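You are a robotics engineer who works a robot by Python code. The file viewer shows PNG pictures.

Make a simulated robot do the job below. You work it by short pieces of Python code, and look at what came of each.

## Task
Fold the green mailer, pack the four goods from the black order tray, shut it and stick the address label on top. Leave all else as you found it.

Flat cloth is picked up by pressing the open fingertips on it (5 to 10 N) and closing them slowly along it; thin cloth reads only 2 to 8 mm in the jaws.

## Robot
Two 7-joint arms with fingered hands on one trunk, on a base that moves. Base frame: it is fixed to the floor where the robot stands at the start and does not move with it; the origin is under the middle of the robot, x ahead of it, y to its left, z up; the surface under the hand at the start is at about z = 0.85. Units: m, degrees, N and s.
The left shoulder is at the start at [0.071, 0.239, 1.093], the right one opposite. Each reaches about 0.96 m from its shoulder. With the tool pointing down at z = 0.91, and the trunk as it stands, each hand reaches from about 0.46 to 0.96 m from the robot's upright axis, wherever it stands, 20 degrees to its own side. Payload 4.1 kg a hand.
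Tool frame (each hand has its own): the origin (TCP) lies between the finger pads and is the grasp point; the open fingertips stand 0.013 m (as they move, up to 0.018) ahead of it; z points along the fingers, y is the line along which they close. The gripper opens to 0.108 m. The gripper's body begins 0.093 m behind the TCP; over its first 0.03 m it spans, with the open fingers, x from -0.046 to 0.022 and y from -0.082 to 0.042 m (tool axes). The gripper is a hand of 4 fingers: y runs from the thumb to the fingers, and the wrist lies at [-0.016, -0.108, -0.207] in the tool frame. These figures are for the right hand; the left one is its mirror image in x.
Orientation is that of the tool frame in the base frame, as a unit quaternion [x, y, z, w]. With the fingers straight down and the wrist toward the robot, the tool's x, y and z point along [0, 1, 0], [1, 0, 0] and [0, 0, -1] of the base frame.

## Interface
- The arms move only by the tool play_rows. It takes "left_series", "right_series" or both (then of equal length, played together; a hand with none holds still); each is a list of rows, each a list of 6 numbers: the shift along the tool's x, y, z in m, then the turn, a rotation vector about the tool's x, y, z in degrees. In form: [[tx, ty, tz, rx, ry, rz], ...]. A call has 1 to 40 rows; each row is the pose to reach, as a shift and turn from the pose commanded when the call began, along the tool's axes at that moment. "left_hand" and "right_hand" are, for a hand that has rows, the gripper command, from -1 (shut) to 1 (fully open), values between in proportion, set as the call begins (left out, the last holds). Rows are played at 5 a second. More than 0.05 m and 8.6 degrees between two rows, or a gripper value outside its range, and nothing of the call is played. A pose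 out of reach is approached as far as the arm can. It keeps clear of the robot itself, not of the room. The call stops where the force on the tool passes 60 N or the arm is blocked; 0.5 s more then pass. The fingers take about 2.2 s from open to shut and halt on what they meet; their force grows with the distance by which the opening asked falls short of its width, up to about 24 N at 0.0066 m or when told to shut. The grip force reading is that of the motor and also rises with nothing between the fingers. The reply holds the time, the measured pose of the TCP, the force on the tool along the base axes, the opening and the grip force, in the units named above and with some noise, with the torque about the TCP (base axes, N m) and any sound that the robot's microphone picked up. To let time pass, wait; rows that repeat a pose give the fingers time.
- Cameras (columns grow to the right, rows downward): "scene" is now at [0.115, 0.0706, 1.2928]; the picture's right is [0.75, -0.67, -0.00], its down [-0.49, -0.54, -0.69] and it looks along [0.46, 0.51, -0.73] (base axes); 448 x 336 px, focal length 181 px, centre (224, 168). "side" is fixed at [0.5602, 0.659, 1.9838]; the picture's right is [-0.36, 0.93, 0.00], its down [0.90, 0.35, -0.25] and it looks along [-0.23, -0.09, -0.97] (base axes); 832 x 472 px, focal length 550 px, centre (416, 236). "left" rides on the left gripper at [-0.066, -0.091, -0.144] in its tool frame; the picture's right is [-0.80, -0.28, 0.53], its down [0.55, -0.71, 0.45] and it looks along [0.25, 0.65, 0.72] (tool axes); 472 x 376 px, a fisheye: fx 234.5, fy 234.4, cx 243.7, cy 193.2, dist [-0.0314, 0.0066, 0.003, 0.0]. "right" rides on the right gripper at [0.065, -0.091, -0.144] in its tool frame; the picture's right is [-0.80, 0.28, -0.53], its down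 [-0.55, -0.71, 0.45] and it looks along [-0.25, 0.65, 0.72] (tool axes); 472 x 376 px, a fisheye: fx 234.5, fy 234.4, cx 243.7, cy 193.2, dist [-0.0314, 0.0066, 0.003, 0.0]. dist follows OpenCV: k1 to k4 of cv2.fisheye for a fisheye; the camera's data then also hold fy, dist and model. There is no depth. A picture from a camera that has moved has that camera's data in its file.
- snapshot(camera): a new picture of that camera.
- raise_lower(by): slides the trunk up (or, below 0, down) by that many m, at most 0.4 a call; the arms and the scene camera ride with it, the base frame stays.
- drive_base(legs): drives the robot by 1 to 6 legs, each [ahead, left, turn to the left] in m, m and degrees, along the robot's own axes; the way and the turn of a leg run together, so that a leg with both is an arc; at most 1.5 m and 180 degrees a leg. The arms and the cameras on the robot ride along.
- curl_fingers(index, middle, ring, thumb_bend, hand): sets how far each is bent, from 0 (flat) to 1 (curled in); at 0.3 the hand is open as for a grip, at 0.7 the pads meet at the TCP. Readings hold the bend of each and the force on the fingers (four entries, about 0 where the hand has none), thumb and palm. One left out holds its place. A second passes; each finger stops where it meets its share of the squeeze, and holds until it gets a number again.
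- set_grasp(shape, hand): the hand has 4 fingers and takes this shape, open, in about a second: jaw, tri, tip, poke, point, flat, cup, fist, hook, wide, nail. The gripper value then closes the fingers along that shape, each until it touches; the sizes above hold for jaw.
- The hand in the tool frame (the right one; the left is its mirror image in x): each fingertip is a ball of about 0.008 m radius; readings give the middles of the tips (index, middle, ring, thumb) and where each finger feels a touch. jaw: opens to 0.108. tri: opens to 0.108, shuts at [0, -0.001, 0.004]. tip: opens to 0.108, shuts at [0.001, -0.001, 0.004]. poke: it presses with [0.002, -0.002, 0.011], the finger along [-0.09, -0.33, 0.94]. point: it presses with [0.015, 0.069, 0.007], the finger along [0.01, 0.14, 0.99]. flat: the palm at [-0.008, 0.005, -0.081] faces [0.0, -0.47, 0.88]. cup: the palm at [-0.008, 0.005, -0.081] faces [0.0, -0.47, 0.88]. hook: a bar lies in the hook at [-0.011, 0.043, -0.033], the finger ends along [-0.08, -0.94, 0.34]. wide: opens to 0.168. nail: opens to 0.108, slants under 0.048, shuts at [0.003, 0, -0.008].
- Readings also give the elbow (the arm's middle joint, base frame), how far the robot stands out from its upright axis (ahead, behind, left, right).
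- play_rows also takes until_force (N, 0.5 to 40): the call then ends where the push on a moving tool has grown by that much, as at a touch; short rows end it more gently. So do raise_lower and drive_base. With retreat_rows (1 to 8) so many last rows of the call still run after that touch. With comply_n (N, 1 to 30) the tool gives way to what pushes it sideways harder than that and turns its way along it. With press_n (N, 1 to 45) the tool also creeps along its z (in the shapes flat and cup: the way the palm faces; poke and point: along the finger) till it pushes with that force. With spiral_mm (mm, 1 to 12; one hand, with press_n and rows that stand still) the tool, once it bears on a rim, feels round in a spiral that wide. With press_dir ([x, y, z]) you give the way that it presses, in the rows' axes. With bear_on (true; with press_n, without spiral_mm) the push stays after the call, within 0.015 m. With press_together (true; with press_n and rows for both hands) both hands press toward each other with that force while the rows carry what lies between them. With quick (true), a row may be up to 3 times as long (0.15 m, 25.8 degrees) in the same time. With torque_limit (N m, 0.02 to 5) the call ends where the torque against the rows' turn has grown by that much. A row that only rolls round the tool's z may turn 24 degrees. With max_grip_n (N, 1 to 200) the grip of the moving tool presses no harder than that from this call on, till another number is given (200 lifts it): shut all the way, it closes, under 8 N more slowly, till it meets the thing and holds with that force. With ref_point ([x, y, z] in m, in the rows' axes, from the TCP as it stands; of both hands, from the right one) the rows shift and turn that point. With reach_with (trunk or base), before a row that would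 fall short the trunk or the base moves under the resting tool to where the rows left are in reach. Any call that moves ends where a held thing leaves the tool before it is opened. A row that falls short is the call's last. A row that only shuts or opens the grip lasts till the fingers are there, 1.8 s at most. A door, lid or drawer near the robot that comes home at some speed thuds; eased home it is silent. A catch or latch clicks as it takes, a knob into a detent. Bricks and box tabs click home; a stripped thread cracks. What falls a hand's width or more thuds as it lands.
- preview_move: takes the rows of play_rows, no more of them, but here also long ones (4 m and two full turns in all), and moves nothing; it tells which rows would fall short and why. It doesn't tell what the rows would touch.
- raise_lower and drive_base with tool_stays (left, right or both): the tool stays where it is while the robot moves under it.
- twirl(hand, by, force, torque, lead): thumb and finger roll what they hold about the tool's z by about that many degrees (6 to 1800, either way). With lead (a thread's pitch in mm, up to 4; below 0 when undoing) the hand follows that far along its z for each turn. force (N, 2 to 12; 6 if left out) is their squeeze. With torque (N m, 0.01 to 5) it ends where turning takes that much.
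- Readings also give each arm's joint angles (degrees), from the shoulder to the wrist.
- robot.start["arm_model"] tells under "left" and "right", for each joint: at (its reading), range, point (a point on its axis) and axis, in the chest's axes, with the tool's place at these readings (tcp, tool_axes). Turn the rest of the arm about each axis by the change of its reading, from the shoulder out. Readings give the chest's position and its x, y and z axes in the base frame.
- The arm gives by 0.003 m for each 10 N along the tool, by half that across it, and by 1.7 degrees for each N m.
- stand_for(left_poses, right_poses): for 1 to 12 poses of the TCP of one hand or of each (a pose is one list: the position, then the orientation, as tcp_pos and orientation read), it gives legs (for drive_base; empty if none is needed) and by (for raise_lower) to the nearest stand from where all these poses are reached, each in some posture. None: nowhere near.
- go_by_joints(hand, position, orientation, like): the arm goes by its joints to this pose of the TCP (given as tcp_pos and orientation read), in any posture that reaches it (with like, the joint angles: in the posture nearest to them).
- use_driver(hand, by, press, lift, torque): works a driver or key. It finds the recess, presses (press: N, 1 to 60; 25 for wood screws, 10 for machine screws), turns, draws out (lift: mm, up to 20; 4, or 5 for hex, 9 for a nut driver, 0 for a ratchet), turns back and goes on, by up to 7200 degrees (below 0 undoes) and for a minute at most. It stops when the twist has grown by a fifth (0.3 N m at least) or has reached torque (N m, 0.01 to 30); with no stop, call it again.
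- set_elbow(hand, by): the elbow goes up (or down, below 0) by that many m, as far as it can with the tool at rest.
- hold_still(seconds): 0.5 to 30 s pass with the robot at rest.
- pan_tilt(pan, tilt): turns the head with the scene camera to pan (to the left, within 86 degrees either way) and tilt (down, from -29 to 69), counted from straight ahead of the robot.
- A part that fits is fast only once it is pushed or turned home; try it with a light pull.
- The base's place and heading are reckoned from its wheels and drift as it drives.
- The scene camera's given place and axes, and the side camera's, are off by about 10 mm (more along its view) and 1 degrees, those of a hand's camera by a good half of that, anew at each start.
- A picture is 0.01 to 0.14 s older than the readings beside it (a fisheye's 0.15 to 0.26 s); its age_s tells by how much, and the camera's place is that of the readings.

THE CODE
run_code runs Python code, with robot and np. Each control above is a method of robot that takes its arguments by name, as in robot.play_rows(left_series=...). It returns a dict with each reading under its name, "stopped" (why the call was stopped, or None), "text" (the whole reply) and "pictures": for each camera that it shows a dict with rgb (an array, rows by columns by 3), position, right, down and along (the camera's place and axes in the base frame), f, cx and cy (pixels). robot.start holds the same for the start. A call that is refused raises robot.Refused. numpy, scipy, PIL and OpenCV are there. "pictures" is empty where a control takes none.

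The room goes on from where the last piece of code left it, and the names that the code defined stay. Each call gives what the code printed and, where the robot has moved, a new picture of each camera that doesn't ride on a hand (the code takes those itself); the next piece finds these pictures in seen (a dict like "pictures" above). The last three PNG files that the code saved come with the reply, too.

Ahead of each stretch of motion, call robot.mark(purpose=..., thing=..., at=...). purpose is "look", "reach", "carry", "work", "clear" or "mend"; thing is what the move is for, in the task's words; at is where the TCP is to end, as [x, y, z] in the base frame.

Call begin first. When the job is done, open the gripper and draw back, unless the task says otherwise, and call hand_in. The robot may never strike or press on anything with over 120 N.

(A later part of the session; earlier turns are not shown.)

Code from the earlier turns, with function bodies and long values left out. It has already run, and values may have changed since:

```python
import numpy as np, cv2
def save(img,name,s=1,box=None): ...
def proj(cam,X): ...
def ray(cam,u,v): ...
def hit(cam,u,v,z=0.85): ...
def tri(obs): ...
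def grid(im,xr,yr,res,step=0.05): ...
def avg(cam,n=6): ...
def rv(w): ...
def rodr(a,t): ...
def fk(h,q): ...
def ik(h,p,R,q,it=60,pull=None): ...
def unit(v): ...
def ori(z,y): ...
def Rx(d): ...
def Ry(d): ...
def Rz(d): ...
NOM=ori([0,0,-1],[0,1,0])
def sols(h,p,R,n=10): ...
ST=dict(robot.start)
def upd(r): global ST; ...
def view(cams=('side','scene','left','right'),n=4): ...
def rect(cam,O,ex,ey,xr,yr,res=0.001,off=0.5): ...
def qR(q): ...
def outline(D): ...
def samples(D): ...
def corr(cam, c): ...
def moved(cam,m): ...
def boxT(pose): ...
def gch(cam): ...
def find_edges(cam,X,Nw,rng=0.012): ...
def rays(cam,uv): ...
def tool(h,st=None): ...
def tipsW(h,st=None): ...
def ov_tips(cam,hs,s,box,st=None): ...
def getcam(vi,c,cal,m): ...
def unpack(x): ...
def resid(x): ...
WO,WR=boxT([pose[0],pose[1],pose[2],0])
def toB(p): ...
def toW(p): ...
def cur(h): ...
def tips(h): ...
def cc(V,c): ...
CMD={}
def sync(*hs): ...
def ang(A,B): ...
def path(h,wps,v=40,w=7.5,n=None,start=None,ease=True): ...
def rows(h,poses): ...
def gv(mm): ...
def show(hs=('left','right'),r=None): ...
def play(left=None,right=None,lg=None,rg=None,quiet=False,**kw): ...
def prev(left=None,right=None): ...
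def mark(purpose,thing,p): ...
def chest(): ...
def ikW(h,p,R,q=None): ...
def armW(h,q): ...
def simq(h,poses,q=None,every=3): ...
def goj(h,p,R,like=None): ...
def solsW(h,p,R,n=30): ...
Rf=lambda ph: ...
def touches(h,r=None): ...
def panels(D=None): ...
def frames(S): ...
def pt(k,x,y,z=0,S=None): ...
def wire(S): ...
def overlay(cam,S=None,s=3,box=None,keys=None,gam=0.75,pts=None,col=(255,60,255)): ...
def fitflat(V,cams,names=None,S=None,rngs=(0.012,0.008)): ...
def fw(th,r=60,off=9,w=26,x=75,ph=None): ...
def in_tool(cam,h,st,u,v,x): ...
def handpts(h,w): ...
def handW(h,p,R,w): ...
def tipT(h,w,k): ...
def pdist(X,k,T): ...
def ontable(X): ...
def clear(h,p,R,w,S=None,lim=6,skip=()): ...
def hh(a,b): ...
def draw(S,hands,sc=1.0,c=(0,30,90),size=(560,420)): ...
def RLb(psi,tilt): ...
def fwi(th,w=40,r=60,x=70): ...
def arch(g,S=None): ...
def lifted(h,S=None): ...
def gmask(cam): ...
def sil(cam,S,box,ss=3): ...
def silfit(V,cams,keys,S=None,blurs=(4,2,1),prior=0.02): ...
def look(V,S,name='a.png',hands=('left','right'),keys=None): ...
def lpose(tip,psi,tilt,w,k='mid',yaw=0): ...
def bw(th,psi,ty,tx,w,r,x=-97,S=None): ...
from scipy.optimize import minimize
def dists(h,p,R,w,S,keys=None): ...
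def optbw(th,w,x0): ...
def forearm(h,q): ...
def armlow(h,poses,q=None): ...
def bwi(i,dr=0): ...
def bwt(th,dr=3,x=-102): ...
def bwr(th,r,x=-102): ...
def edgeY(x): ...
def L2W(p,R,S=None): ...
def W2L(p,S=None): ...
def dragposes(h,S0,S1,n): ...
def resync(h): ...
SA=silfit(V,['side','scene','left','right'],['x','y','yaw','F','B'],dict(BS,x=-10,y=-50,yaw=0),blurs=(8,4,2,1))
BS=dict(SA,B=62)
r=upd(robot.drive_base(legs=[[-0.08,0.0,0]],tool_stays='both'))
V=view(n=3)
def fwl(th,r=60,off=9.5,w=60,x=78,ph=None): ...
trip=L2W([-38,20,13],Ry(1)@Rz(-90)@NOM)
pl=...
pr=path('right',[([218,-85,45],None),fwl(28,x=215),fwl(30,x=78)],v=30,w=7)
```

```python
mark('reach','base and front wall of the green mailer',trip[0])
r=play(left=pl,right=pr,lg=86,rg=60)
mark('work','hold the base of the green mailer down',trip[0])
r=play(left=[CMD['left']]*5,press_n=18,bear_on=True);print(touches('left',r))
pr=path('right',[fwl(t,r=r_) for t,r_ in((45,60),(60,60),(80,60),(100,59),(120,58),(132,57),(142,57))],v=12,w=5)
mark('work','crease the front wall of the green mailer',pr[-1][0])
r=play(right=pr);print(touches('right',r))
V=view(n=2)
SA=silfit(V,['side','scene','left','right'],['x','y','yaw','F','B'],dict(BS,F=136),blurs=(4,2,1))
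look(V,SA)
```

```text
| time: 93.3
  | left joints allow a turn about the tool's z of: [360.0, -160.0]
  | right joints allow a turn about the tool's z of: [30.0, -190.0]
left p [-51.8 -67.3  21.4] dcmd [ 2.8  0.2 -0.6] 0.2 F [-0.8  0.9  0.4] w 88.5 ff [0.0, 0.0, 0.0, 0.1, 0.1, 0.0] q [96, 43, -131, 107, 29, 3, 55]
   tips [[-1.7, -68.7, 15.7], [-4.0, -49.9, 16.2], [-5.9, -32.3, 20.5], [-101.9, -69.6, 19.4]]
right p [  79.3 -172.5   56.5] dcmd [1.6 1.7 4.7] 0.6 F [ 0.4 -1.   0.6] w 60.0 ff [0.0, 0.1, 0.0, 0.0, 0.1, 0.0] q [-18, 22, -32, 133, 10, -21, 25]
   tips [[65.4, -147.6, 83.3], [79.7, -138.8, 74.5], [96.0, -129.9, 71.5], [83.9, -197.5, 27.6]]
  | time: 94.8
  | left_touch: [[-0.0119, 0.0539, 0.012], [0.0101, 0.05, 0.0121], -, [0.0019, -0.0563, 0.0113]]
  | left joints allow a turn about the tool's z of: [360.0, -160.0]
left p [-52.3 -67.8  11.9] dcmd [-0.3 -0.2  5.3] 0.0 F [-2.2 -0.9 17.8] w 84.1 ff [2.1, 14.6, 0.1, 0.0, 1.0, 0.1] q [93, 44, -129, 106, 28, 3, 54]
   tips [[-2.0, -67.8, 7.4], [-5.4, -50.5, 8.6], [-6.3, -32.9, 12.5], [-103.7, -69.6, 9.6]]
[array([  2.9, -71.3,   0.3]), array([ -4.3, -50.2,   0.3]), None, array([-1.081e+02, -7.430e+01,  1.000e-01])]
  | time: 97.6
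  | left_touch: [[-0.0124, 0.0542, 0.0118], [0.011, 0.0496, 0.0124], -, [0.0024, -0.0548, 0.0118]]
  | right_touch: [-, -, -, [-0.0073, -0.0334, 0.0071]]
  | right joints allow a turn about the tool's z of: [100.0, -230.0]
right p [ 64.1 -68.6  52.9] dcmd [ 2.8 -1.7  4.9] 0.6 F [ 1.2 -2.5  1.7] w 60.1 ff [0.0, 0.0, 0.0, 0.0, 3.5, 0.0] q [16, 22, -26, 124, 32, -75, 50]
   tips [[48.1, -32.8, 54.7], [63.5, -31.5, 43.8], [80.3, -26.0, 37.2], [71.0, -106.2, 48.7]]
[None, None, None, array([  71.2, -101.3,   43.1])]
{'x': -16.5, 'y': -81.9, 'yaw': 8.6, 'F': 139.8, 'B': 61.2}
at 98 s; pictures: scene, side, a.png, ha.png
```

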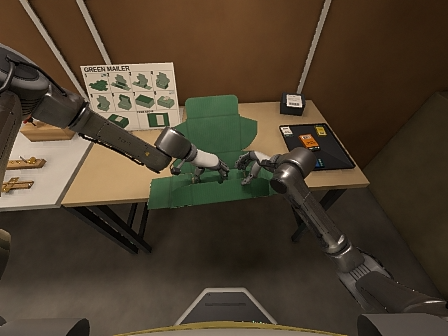

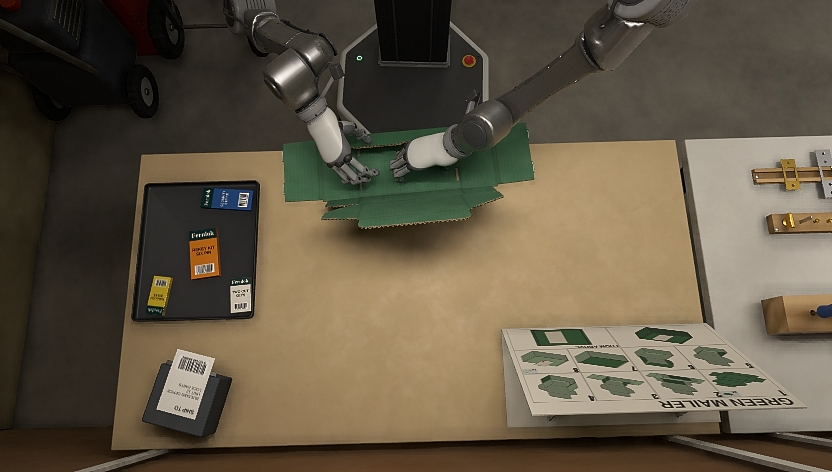

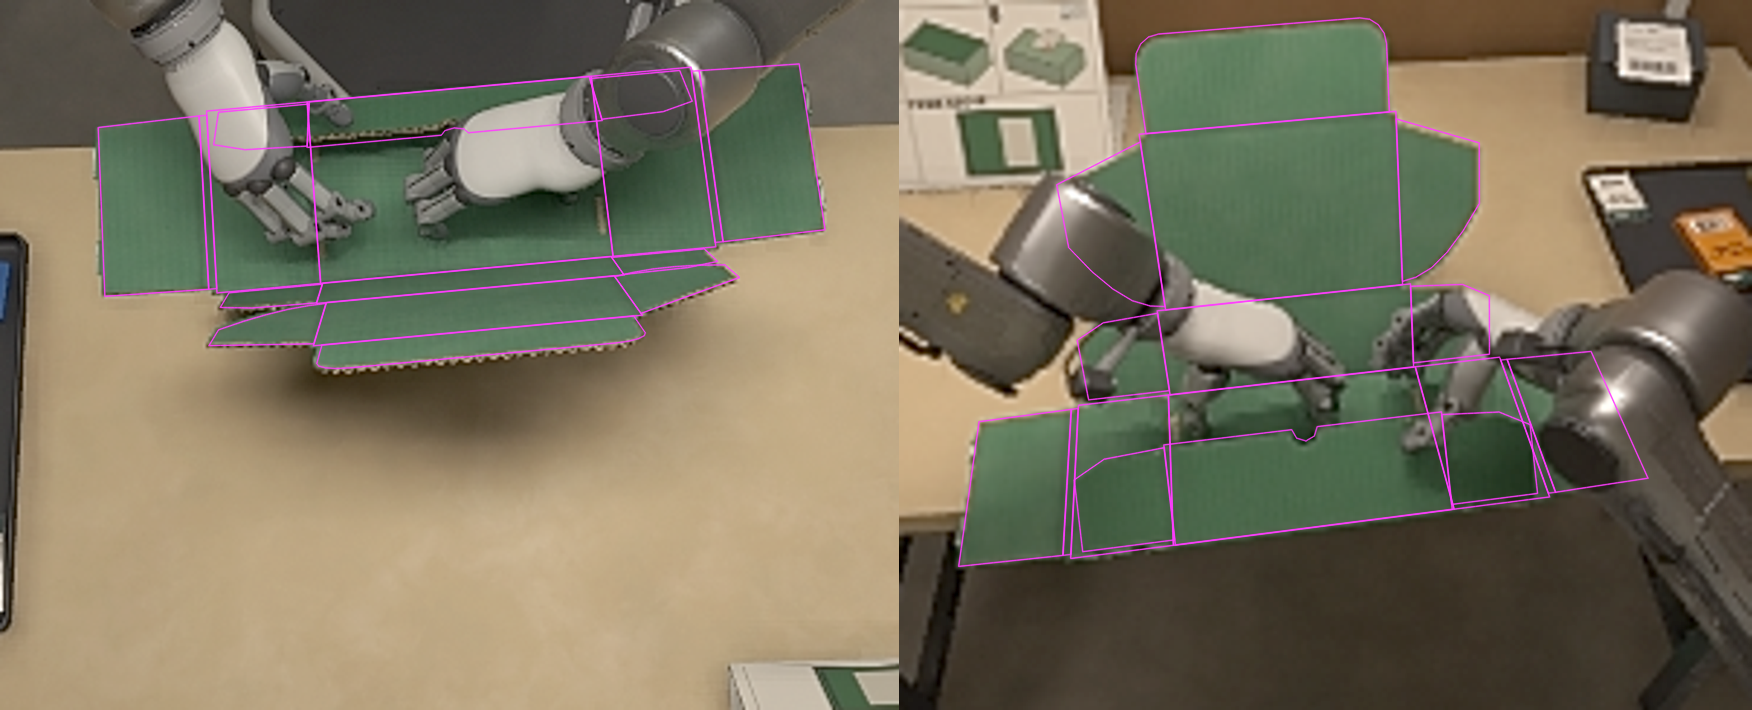

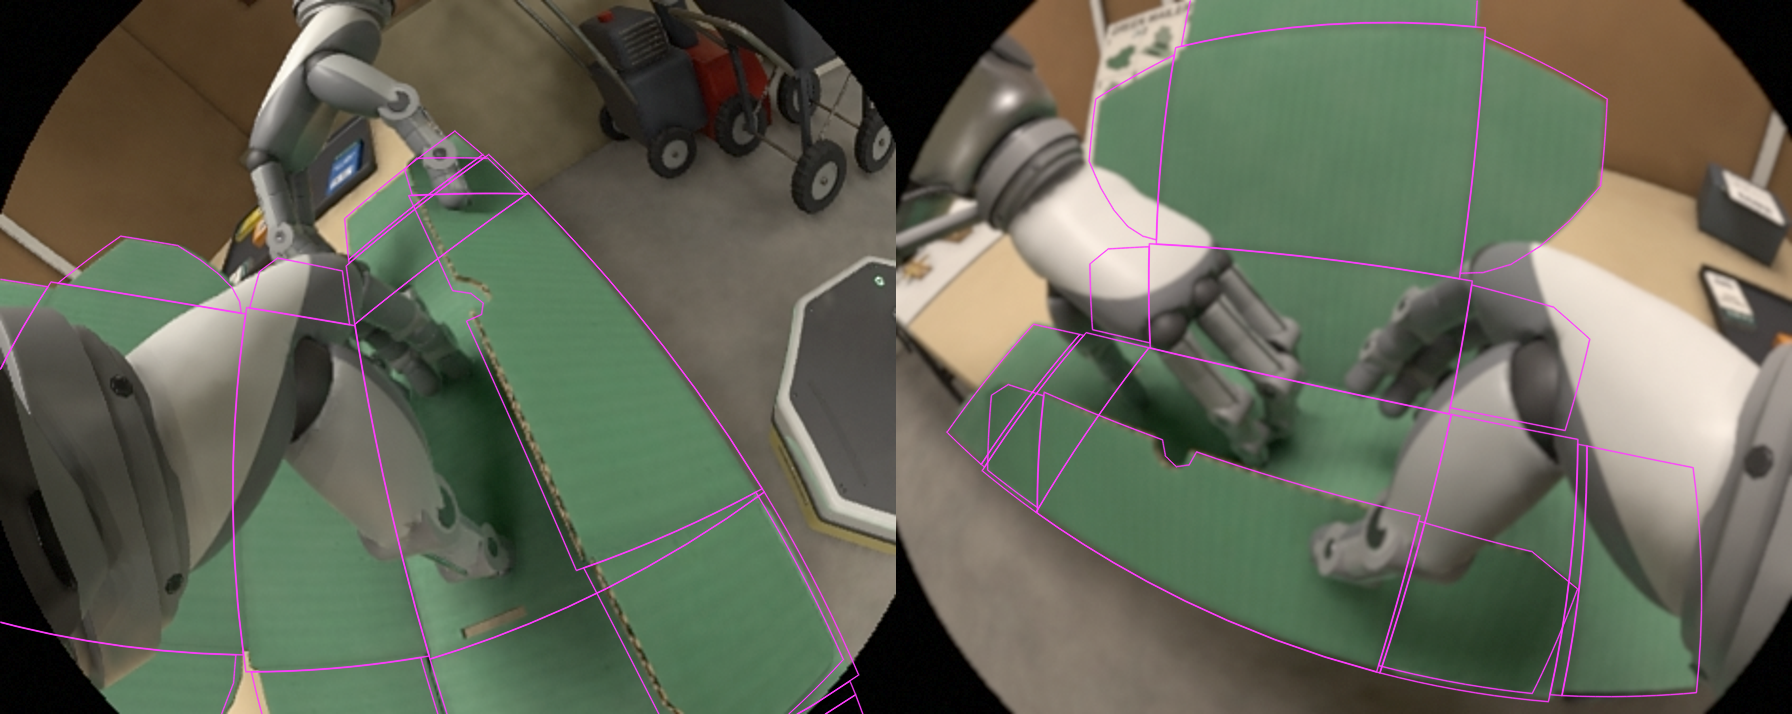

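```python
BS.update(x=-15.5,y=-81.7,yaw=8.6,F=76,B=62)
MX=np.diag([-1.,1,1])
def sideR(h,psi,ty,tx):
    R=RLb(psi,0)@Ry(ty)@Rx(tx);return R if h=='left' else MX@R@MX
def earpose(h,wall,e,B,psi,ty,tx,w,hh_,s,keys=('idx','mid','rng'),off=9.5):
    sg=1 if h=='right' else -1;t=1 if wall=='B' else -1;b=np.radians(B);e=np.radians(e)
    O=np.array([109*sg,74*t,1.]);ex=np.array([sg,0,0.]);eh=np.array([0,t*np.cos(b),np.sin(b)]);en=np.array([0,-t*np.sin(b),np.cos(b)])
    d=np.cos(e)*ex+np.sin(e)*en;no=np.sin(e)*ex-np.cos(e)*en;R=sideR(h,psi,ty,tx);T=np.array([R@tipT(h,w,k) for k in keys])
    return L2W(O+eh*(hh_-T[-1]@eh)+d*(s-T[len(T)//2]@d)+no*(off-(T@no).min()),R)
EB=[(-8,62,22,16,0,44,24,56),(0,84,12,16,0,44,22,56),(30,85,10,16,0,44,22,56),(60,82,8,16,0,44,22,54),(90,78,8,16,4,44,22,52),(115,75,8,16,10,44,22,50),(140,75,8,16,16,44,22,50)]
for a_ in EB:
    p,R=earpose('right','B',*a_);S=dict(BS,B=a_[1],eBr=max(0,a_[0]));print(a_[0],W2L(p).round(),clear('right',p,R,44,S,8),hh((*cur('left'),84),(p,R,44)))
def Tpose(h,psi,ty,tx,w,xt,B,S=None):
    sg=1 if h=='right' else -1;R=sideR(h,psi,ty,tx);b=np.radians(B);n=np.array([0,np.sin(b),-np.cos(b)])
    th=R@tipT(h,w,'thb');T=np.array([R@tipT(h,w,k) for k in('idx','mid','rng')])-th+[xt*sg,0,10.3]
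    ok=T[:,0]*sg<104;dd=(T-[0,74,1])@n
    y=(9.5-(dd[ok].min() if ok.any() else dd[0]))/n[1]
    return L2W(np.array([xt*sg,y,10.3])-th,R,S),T+[0,y,0],y
def optT(B,w):
    S=dict(BS,B=B,eBr=76)
    def f(x):
        (p,R),T,y=Tpose('right',*x[:3],w,x[3],B);d,N=dists('right',p,R,w,S,['L','eBr','wr','eFr','F','B']);far=~np.isin(N,['idxT','midT','rngT','thbT','idx2','mid2','rng2'])
        c=sum((np.maximum(0,(8 if k=='table' else 4)-v[far&(N!='thb2')])**2).sum()+(np.maximum(0,0-v[~far])**2).sum()*(k!='table') for k,v in d.items())
        return c+0.5*x[3]+np.maximum(0,T[1,0]-99)**2+np.maximum(0,16-T[2,2])**2-0.1*x[1]
    x0=np.array([-15,25,0,80.]);s=minimize(f,x0,method='Nelder-Mead',options=dict(xatol=.3,fatol=.05,initial_simplex=np.vstack([x0,x0+6*np.eye(4)])));return s.x
for w in(75,90,108):
    x=optT(90,w);(p,R),T,y=Tpose('right',*x[:3],w,x[3],90);print(w,x.round(),'thumb y',round(y),T.round().tolist(),clear('right',p,R,w,dict(BS,B=90,eBr=76),8))
```

```text
-8 [164.  85.  49.] ['eBr:idxT 8', 'table:rng1 3'] mid0-thbT 117
0 [166.  62.  54.] ['eBr:rngT 1'] mid0-thbT 117
30 [164.  31.  56.] ['eBr:idxT 1'] mid0-idxT 114
60 [149.  12.  59.] ['eBr:idxT 1'] mid0-idxT 96
90 [127.   3.  64.] ['eBr:idxT 1'] mid0-idxT 72
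115 [106.   8.  66.] ['eBr:idxT 1'] mid0-idxT 49
140 [87. 19. 64.] ['B:mid0 -2', 'eBr:mid1 -6'] mid0-idxT 30
75 [-13.  22.  -4.  98.] thumb y -2 [[97.0, 84.0, 45.0], [104.0, 88.0, 28.0], [114.0, 91.0, 14.0]] ['base:thbT 1', 'B:idx1 -0', 'eBr:idx1 -0', 'or:thb2 4', 'ir:wrist0 7', 'table:thbT 2']
90 [-21.  13.  23. 123.] thumb y -6 [[77.0, 84.0, 48.0], [81.0, 90.0, 31.0], [89.0, 97.0, 17.0]] ['base:thbT 7', 'B:idxT 1', 'eBr:thb2 -0', 'or:thbT 1', 'table:thbT 2']
108 [-28.  15.  40. 128.] thumb y -2 [[46.0, 84.0, 49.0], [51.0, 92.0, 33.0], [58.0, 102.0, 20.0]] ['B:idxT 1', 'eBr:thb2 -2', 'or:thbT 1', 'table:thbT 2']
at 98 s; pictures: none, as the robot has not moved
```

```python
EF=[(-8,74,-22,30,0,44,22,58),(0,92,-24,28,0,44,21,58),(30,92,-24,28,0,44,20,58),(60,88,-24,28,0,44,21,56),(90,84,-24,28,-4,44,23,54),(115,82,-24,28,-8,44,24,52),(140,80,-24,28,-12,44,25,50)]
ef=lambda a_:earpose('right','F',*a_,keys=('thb',))
for a_ in EF:
    p,R=ef(a_);S=dict(BS,F=a_[1],eFr=max(0,a_[0]));print(a_[0],W2L(p).round(),clear('right',p,R,44,S,8),hh((*cur('left'),84),(p,R,44)))
pr=path('right',[fwl(115,w=50),fwl(90,w=44,ph=5),fwl(68,w=44,x=110,ph=12,r=52),ef(EF[0])],v=16,w=6)
for p,R in pr: print(W2L(p).round(),clear('right',p,R,44,BS,4))
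print(armlow('right',pr[-1:]+[ef(a_) for a_ in EF]));prev(right=pr+[ef(a_) for a_ in EF])
```

```text
-8 [166. -70.  32.] [] mid0-idxT 131
0 [168. -57.  38.] ['eFr:thbT 1'] mid0-idxT 127
30 [165. -27.  36.] ['eFr:thbT 1'] mid0-idxT 114
60 [146.  -5.  39.] ['eFr:thbT 1'] mid0-idxT 92
90 [121.   3.  46.] ['eFr:thbT 1'] mid0-idxT 69
115 [100.  -2.  49.] ['eFr:thbT 1'] mid0-idxT 51
140 [ 83. -16.  50.] ['F:thb1 5', 'eFr:thb1 -0'] mid0-idxT 41
[78. -3. 54.] []
[ 77. -15.  63.] []
[ 77. -29.  66.] []
[ 77. -45.  67.] ['F:thb1 1']
[ 80. -59.  67.] ['F:thb2 -9']
[ 92. -67.  62.] ['F:thbT -0', 'eFr:thb1 3']
[105. -73.  57.] []
[118. -75.  52.] []
[130. -76.  47.] []
[142. -76.  42.] []
[154. -75.  37.] []
[163. -72.  33.] []
[166. -70.  32.] []
[168, 168, 154, 130, 119, 120, 128, 143]
every row is in reach
right fingertips at the last pose, as now bent (base frame): [[0.193, 0.401, 0.931], [0.202, 0.396, 0.915], [0.214, 0.388, 0.902], [0.136, 0.38, 0.884]]
at 98 s; pictures: scene, side
```

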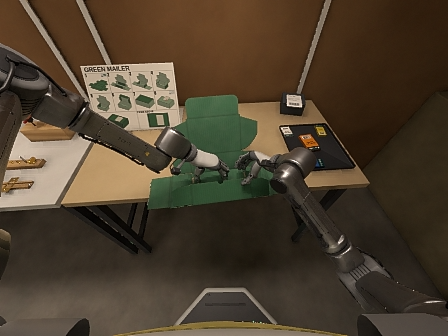

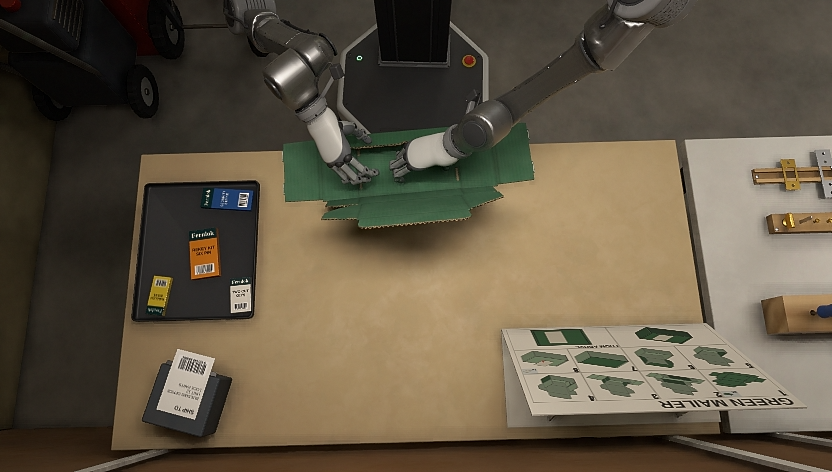

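```python
_play=play
def play(left=None,right=None,**kw):
    r=_play(left=left,right=right,**kw)
    for h,x in(('left',left),('right',right)):
        if x is not None and np.linalg.norm(ST[h+'_force'])<5: resync(h) if np.linalg.norm(ST[h+'_force'])>2 else sync(h)
    return r
resync('right')
pr=path('right',[fwl(115,w=50),fwl(90,w=44,ph=5),fwl(66,w=44,x=95,ph=12,r=54),ef(EF[0])],v=18,w=6)
mark('reach','front right ear of the green mailer',pr[-1][0])
r=play(right=pr,rg=44)
pr=path('right',[ef(a_) for a_ in EF[1:]],v=12,w=5)
mark('work','fold the front right ear of the green mailer',pr[-1][0])
r=play(right=pr);print(touches('right',r))
V=view(n=2)
SA=silfit(V,['side','scene','left','right'],['x','y','yaw','F','B'],dict(BS,F=80,eFr=135),blurs=(4,2,1))
look(V,SA)
```

```text
| time: 100.5
  | left_touch: [[-0.0126, 0.054, 0.0121], [0.0113, 0.0487, 0.011], -, [0.0019, -0.055, 0.0121]]
  | right joints allow a turn about the tool's z of: [0.0, 0.0]
right p [ 159.5 -125.8   32.3] dcmd [0.2 0.6 0.6] 0.5 F [-0.   0.3  0.4] w 43.1 ff [0.1, 0.0, 0.0, 0.0, 0.1, 0.1] q [-2, 50, -26, 122, 91, -15, 5]
   tips [[148.9, -102.8, 47.8], [155.9, -94.7, 32.9], [168.1, -87.6, 21.9], [161.7, -151.8, 17.3]]
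  | time: 103.7
  | left_touch: [[-0.0134, 0.0533, 0.0112], [0.0127, 0.0494, 0.0118], -, [0.0023, -0.055, 0.0119]]
  | right_touch: [-, -, -, [0.0008, -0.04, 0.0066]]
  | right joints allow a turn about the tool's z of: [60.0, -290.0]
right p [ 68.2 -85.7  48.8] dcmd [-1.1 -0.9 -1.1] 0.2 F [0.4 0.5 0.5] w 40.6 ff [0.0, 0.1, 0.1, 0.1, 0.6, 0.0] q [-2, 26, -27, 119, 55, -14, 22]
   tips [[63.0, -63.6, 67.9], [69.4, -54.8, 53.2], [81.4, -48.0, 41.6], [63.6, -110.4, 31.5]]
[None, None, None, array([  59.8, -119.4,   27.9])]
{'x': -15.9, 'y': -83.2, 'yaw': 8.6, 'F': 53.4, 'B': 60.8}
at 104 s; pictures: scene, side, a.png, ha.png
```

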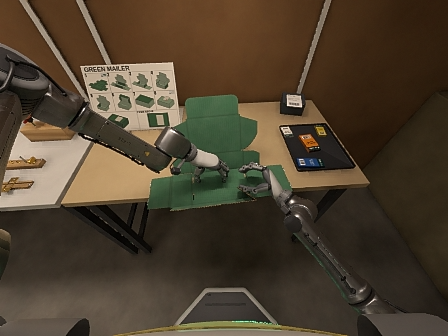

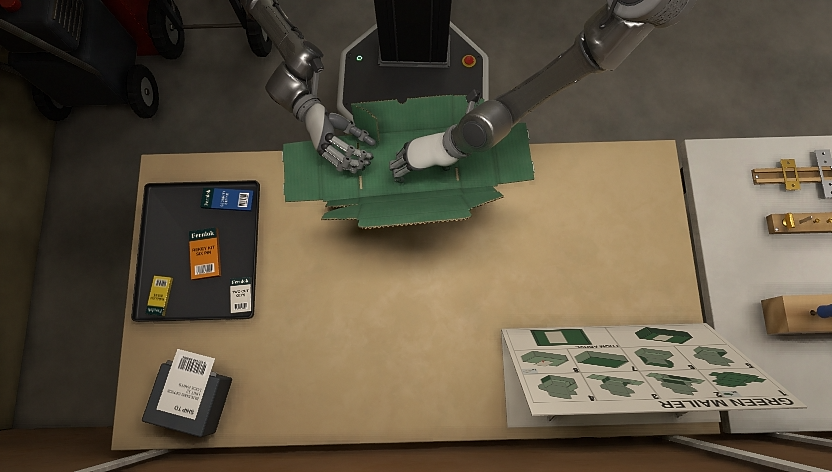

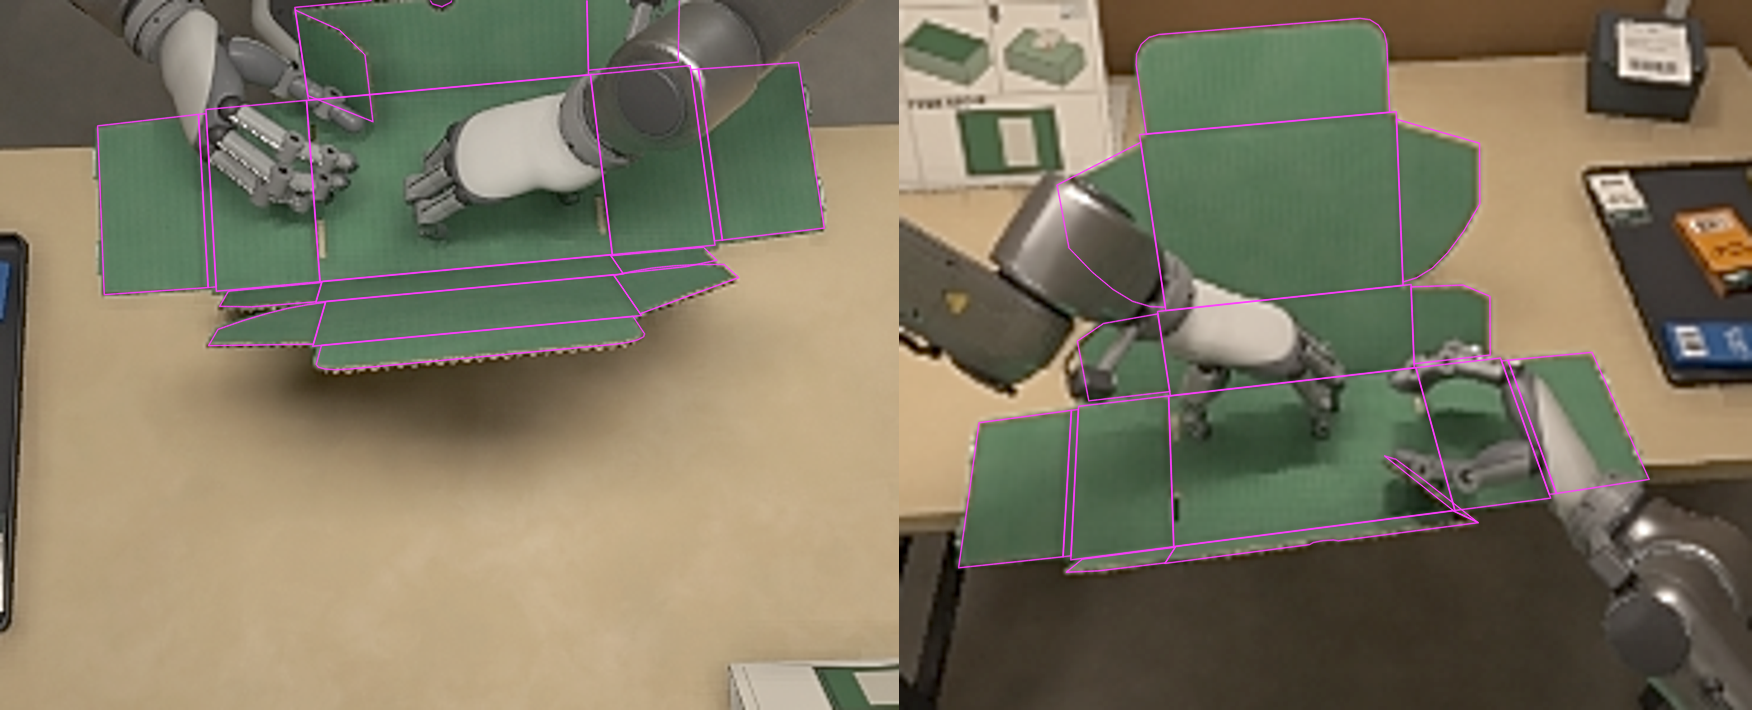

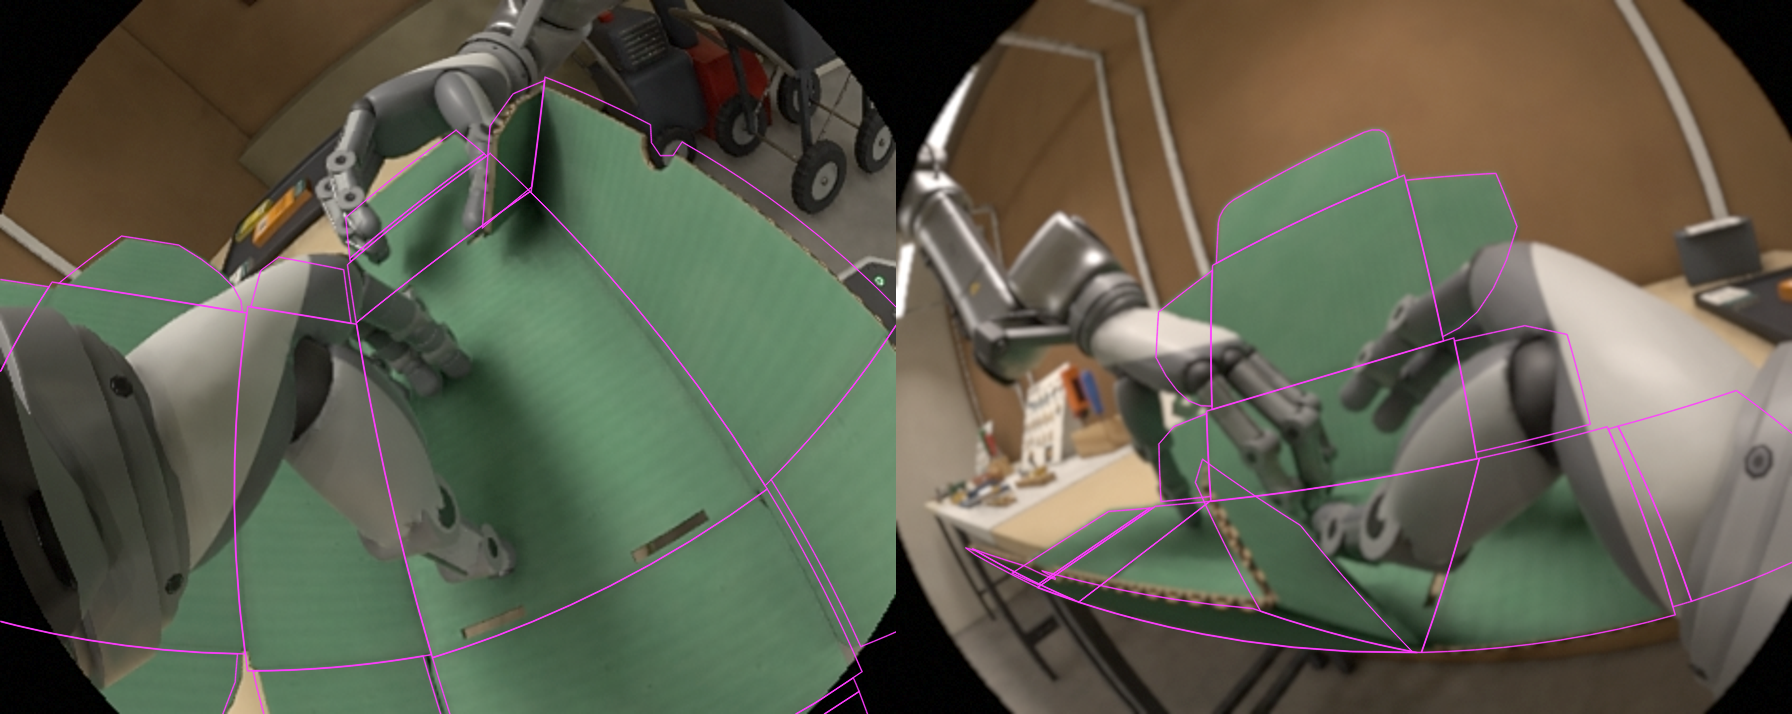

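```python
BS.update(x=-15.7,y=-82.3,F=70,B=61,eFr=75)
EB=[(-10,62,22,18,0,44,30,56),(0,84,12,16,0,44,24,56),(30,85,10,16,0,44,24,56),(60,82,8,16,0,44,24,54),(90,76,8,16,4,44,24,50),(115,72,8,16,8,44,24,48),(138,70,8,16,12,44,24,48)]
eb=lambda a_:earpose('right','B',*a_)
w1=ef((105,72,-22,28,-4,44,28,52));w2=ef((62,72,-15,26,0,44,30,56))
w3=L2W([200,30,58],sideR('right',5,22,0));w4=L2W([203,84,57],sideR('right',20,18,0))
pr=path('right',[w1,w2,w3,w4,eb(EB[0])],v=24,w=7)
for p,R in pr: print(W2L(p).round(),clear('right',p,R,44,BS,6))
mark('reach','back right ear of the green mailer',pr[-1][0])
r=play(right=pr)
V=view(n=2)
SA=silfit(V,['side','scene','left','right'],['x','y','yaw','F','B'],BS,blurs=(4,2,1))
look(V,SA)
```

```text
[ 92. -10.  55.] ['eFr:thb1 -9']
[113.  -7.  59.] ['eFr:thb2 -6']
[135. -11.  55.] ['eFr:thbT 3']
[157. -11.  55.] []
[178.  -0.  56.] []
[194.  16.  58.] []
[201.  37.  58.] []
[203.  60.  58.] []
[204.  82.  57.] []
[187.  86.  55.] ['eBr:idxT 5']
[170.  88.  54.] []
[163.  89.  53.] []
  | time: 106.5
  | left_touch: [[-0.0134, 0.0542, 0.0119], [0.0122, 0.0489, 0.0125], -, [0.0025, -0.0554, 0.0119]]
  | right joints allow a turn about the tool's z of: [120.0, -90.0]
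right p [131.5  31.   52.9] dcmd [-0.7  0.9  0. ] 0.3 F [ 0.  -0.3 -0.1] w 41.9 ff [0.1, 0.0, 0.0, 0.1, 0.0, 0.0] q [31, 46, -35, 94, 96, -43, 51]
   tips [[121.0, 58.5, 48.6], [126.4, 53.5, 31.8], [137.3, 50.5, 17.9], [133.5, 1.7, 60.7]]
{'x': -14.8, 'y': -81.4, 'yaw': 8.6, 'F': 55.7, 'B': 60.8}
at 107 s; pictures: scene, side, a.png, ha.png
```

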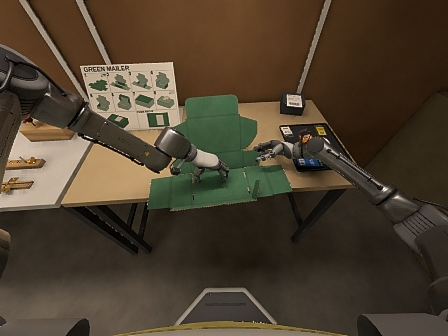

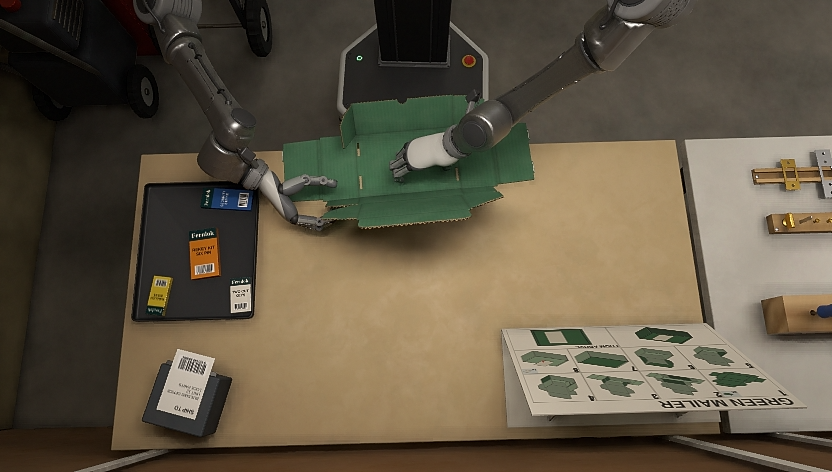

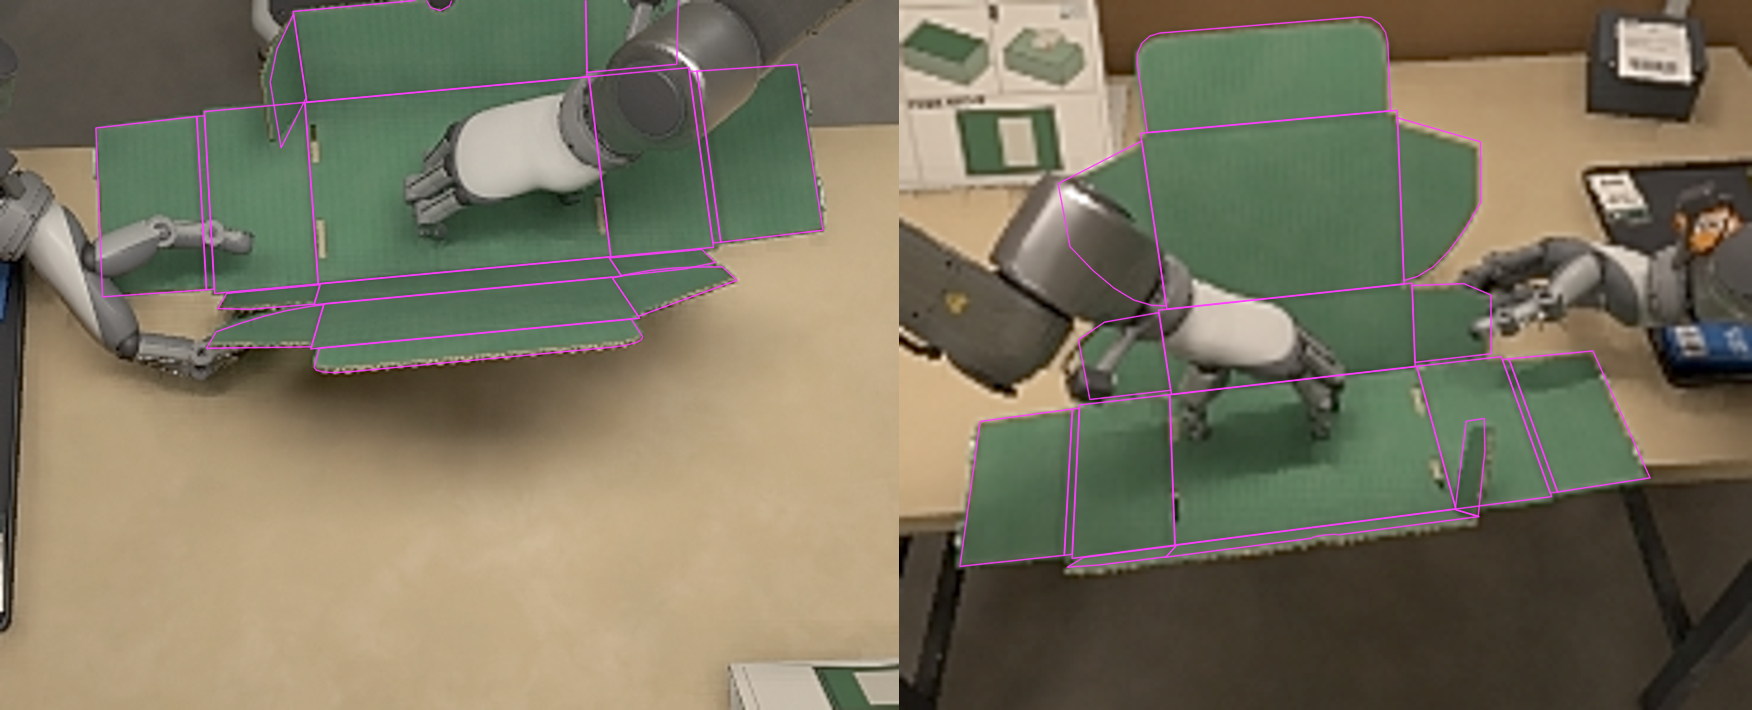

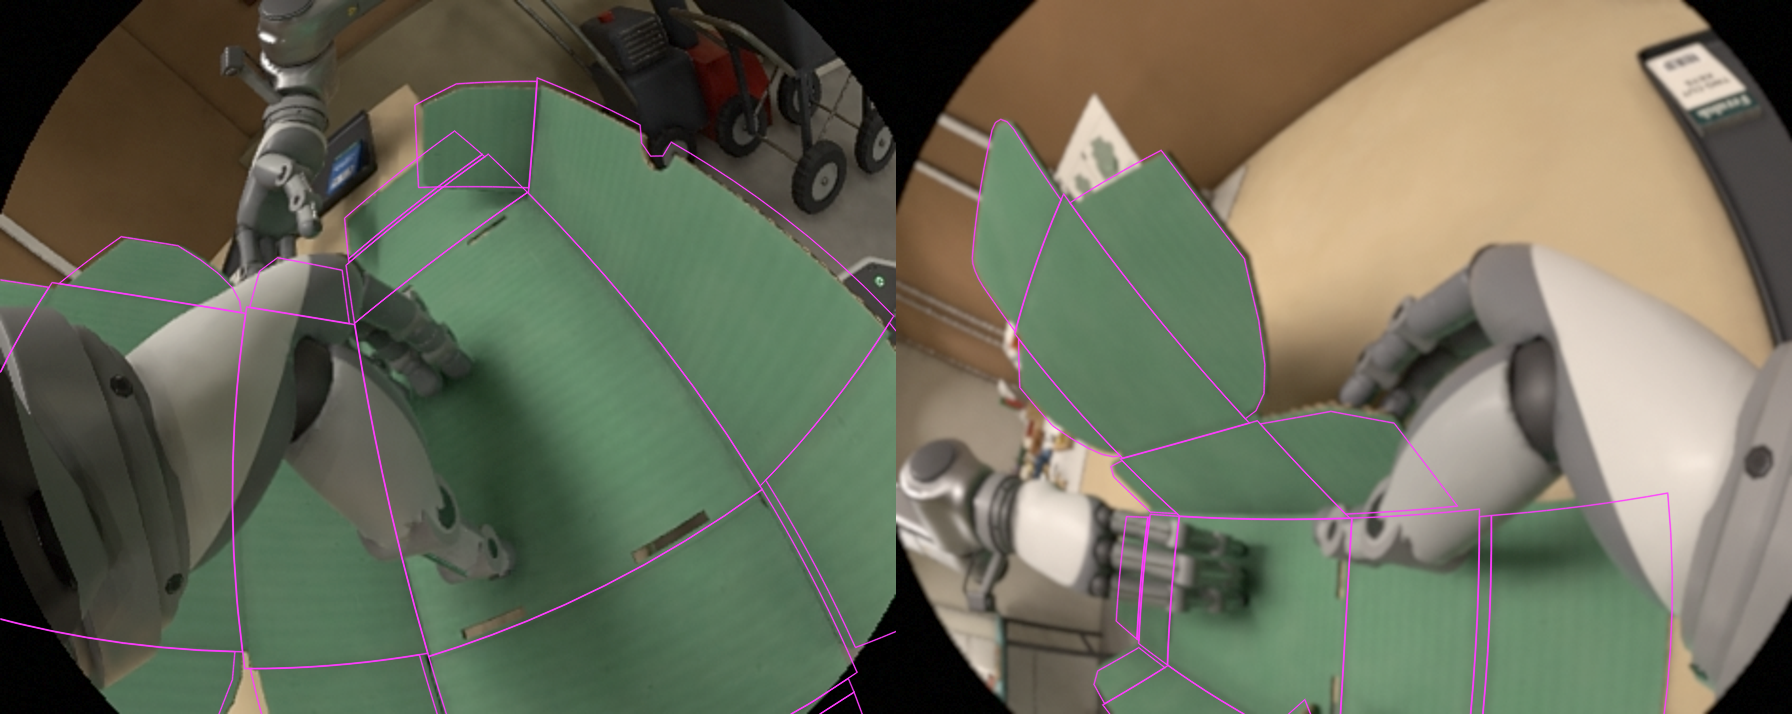

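```python
BS.update(x=-15.2,y=-81.8,F=56,B=61,eFr=70)
pr=path('right',[eb(a_) for a_ in EB[1:]],v=13,w=5)
for a_ in EB[3:]: print(clear('right',*eb(a_),44,dict(BS,B=a_[1],eBr=a_[0]),4))
mark('work','fold the back right ear of the green mailer',pr[-1][0])
r=play(right=pr);print(touches('right',r))
Va=view(n=1)
r=upd(robot.hold_still(seconds=8));show(('right',),r);print(touches('right',r))
V=view(n=2)
SA=silfit(V,['side','scene','left','right'],['x','y','yaw','F','B'],dict(BS,B=72,eBr=135),blurs=(4,2,1))
look(V,SA)
```

```text
['eBr:idxT 1']
['eBr:idxT 1']
['eBr:idxT 1']
['B:mid0 0', 'eBr:mid1 -5']
  | time: 109.8
  | left_touch: [[-0.013, 0.0537, 0.0118], [0.0118, 0.0487, 0.0125], -, [0.0018, -0.0558, 0.0116]]
  | right_touch: [-, [-0.0106, 0.0511, -0.0022], -, -]
  | right joints allow a turn about the tool's z of: [160.0, -110.0]
right p [ 67.1 -47.1  67.3] dcmd [-0.3 -1.6 -0.4] 0.5 F [1.8 0.1 0.3] w 43.2 ff [0.1, 1.0, 0.0, 0.0, 0.0, 0.0] q [25, 43, -34, 104, 99, -40, 39]
   tips [[50.9, -19.9, 68.2], [56.7, -22.3, 51.6], [65.2, -21.6, 35.9], [74.7, -76.4, 69.6]]
[None, array([55., -0., 48.]), None, None]
  | time: 117.8
  | left_touch: [[-0.0126, 0.0538, 0.0121], [0.0116, 0.0481, 0.0118], -, [0.0024, -0.0554, 0.0121]]
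  | right_touch: [-, [-0.0105, 0.0513, -0.0017], -, -]
right p [ 67.  -47.2  67.2] dcmd [-0.1 -0.2 -0.1] 0.2 F [-0.2  0.3  1. ] w 44.1 ff [0.0, 0.7, 0.0, 0.0, 0.1, 0.0] q [25, 43, -34, 105, 99, -40, 39]
   tips [[50.9, -20.1, 68.0], [56.4, -21.4, 51.7], [65.1, -21.9, 35.7], [74.7, -76.6, 69.6]]
[None, array([54.3, -0.3, 47.7]), None, None]
{'x': -15.2, 'y': -82.3, 'yaw': 8.3, 'F': 56.6, 'B': 50.2}
at 118 s; pictures: scene, side, a.png, ha.png
```

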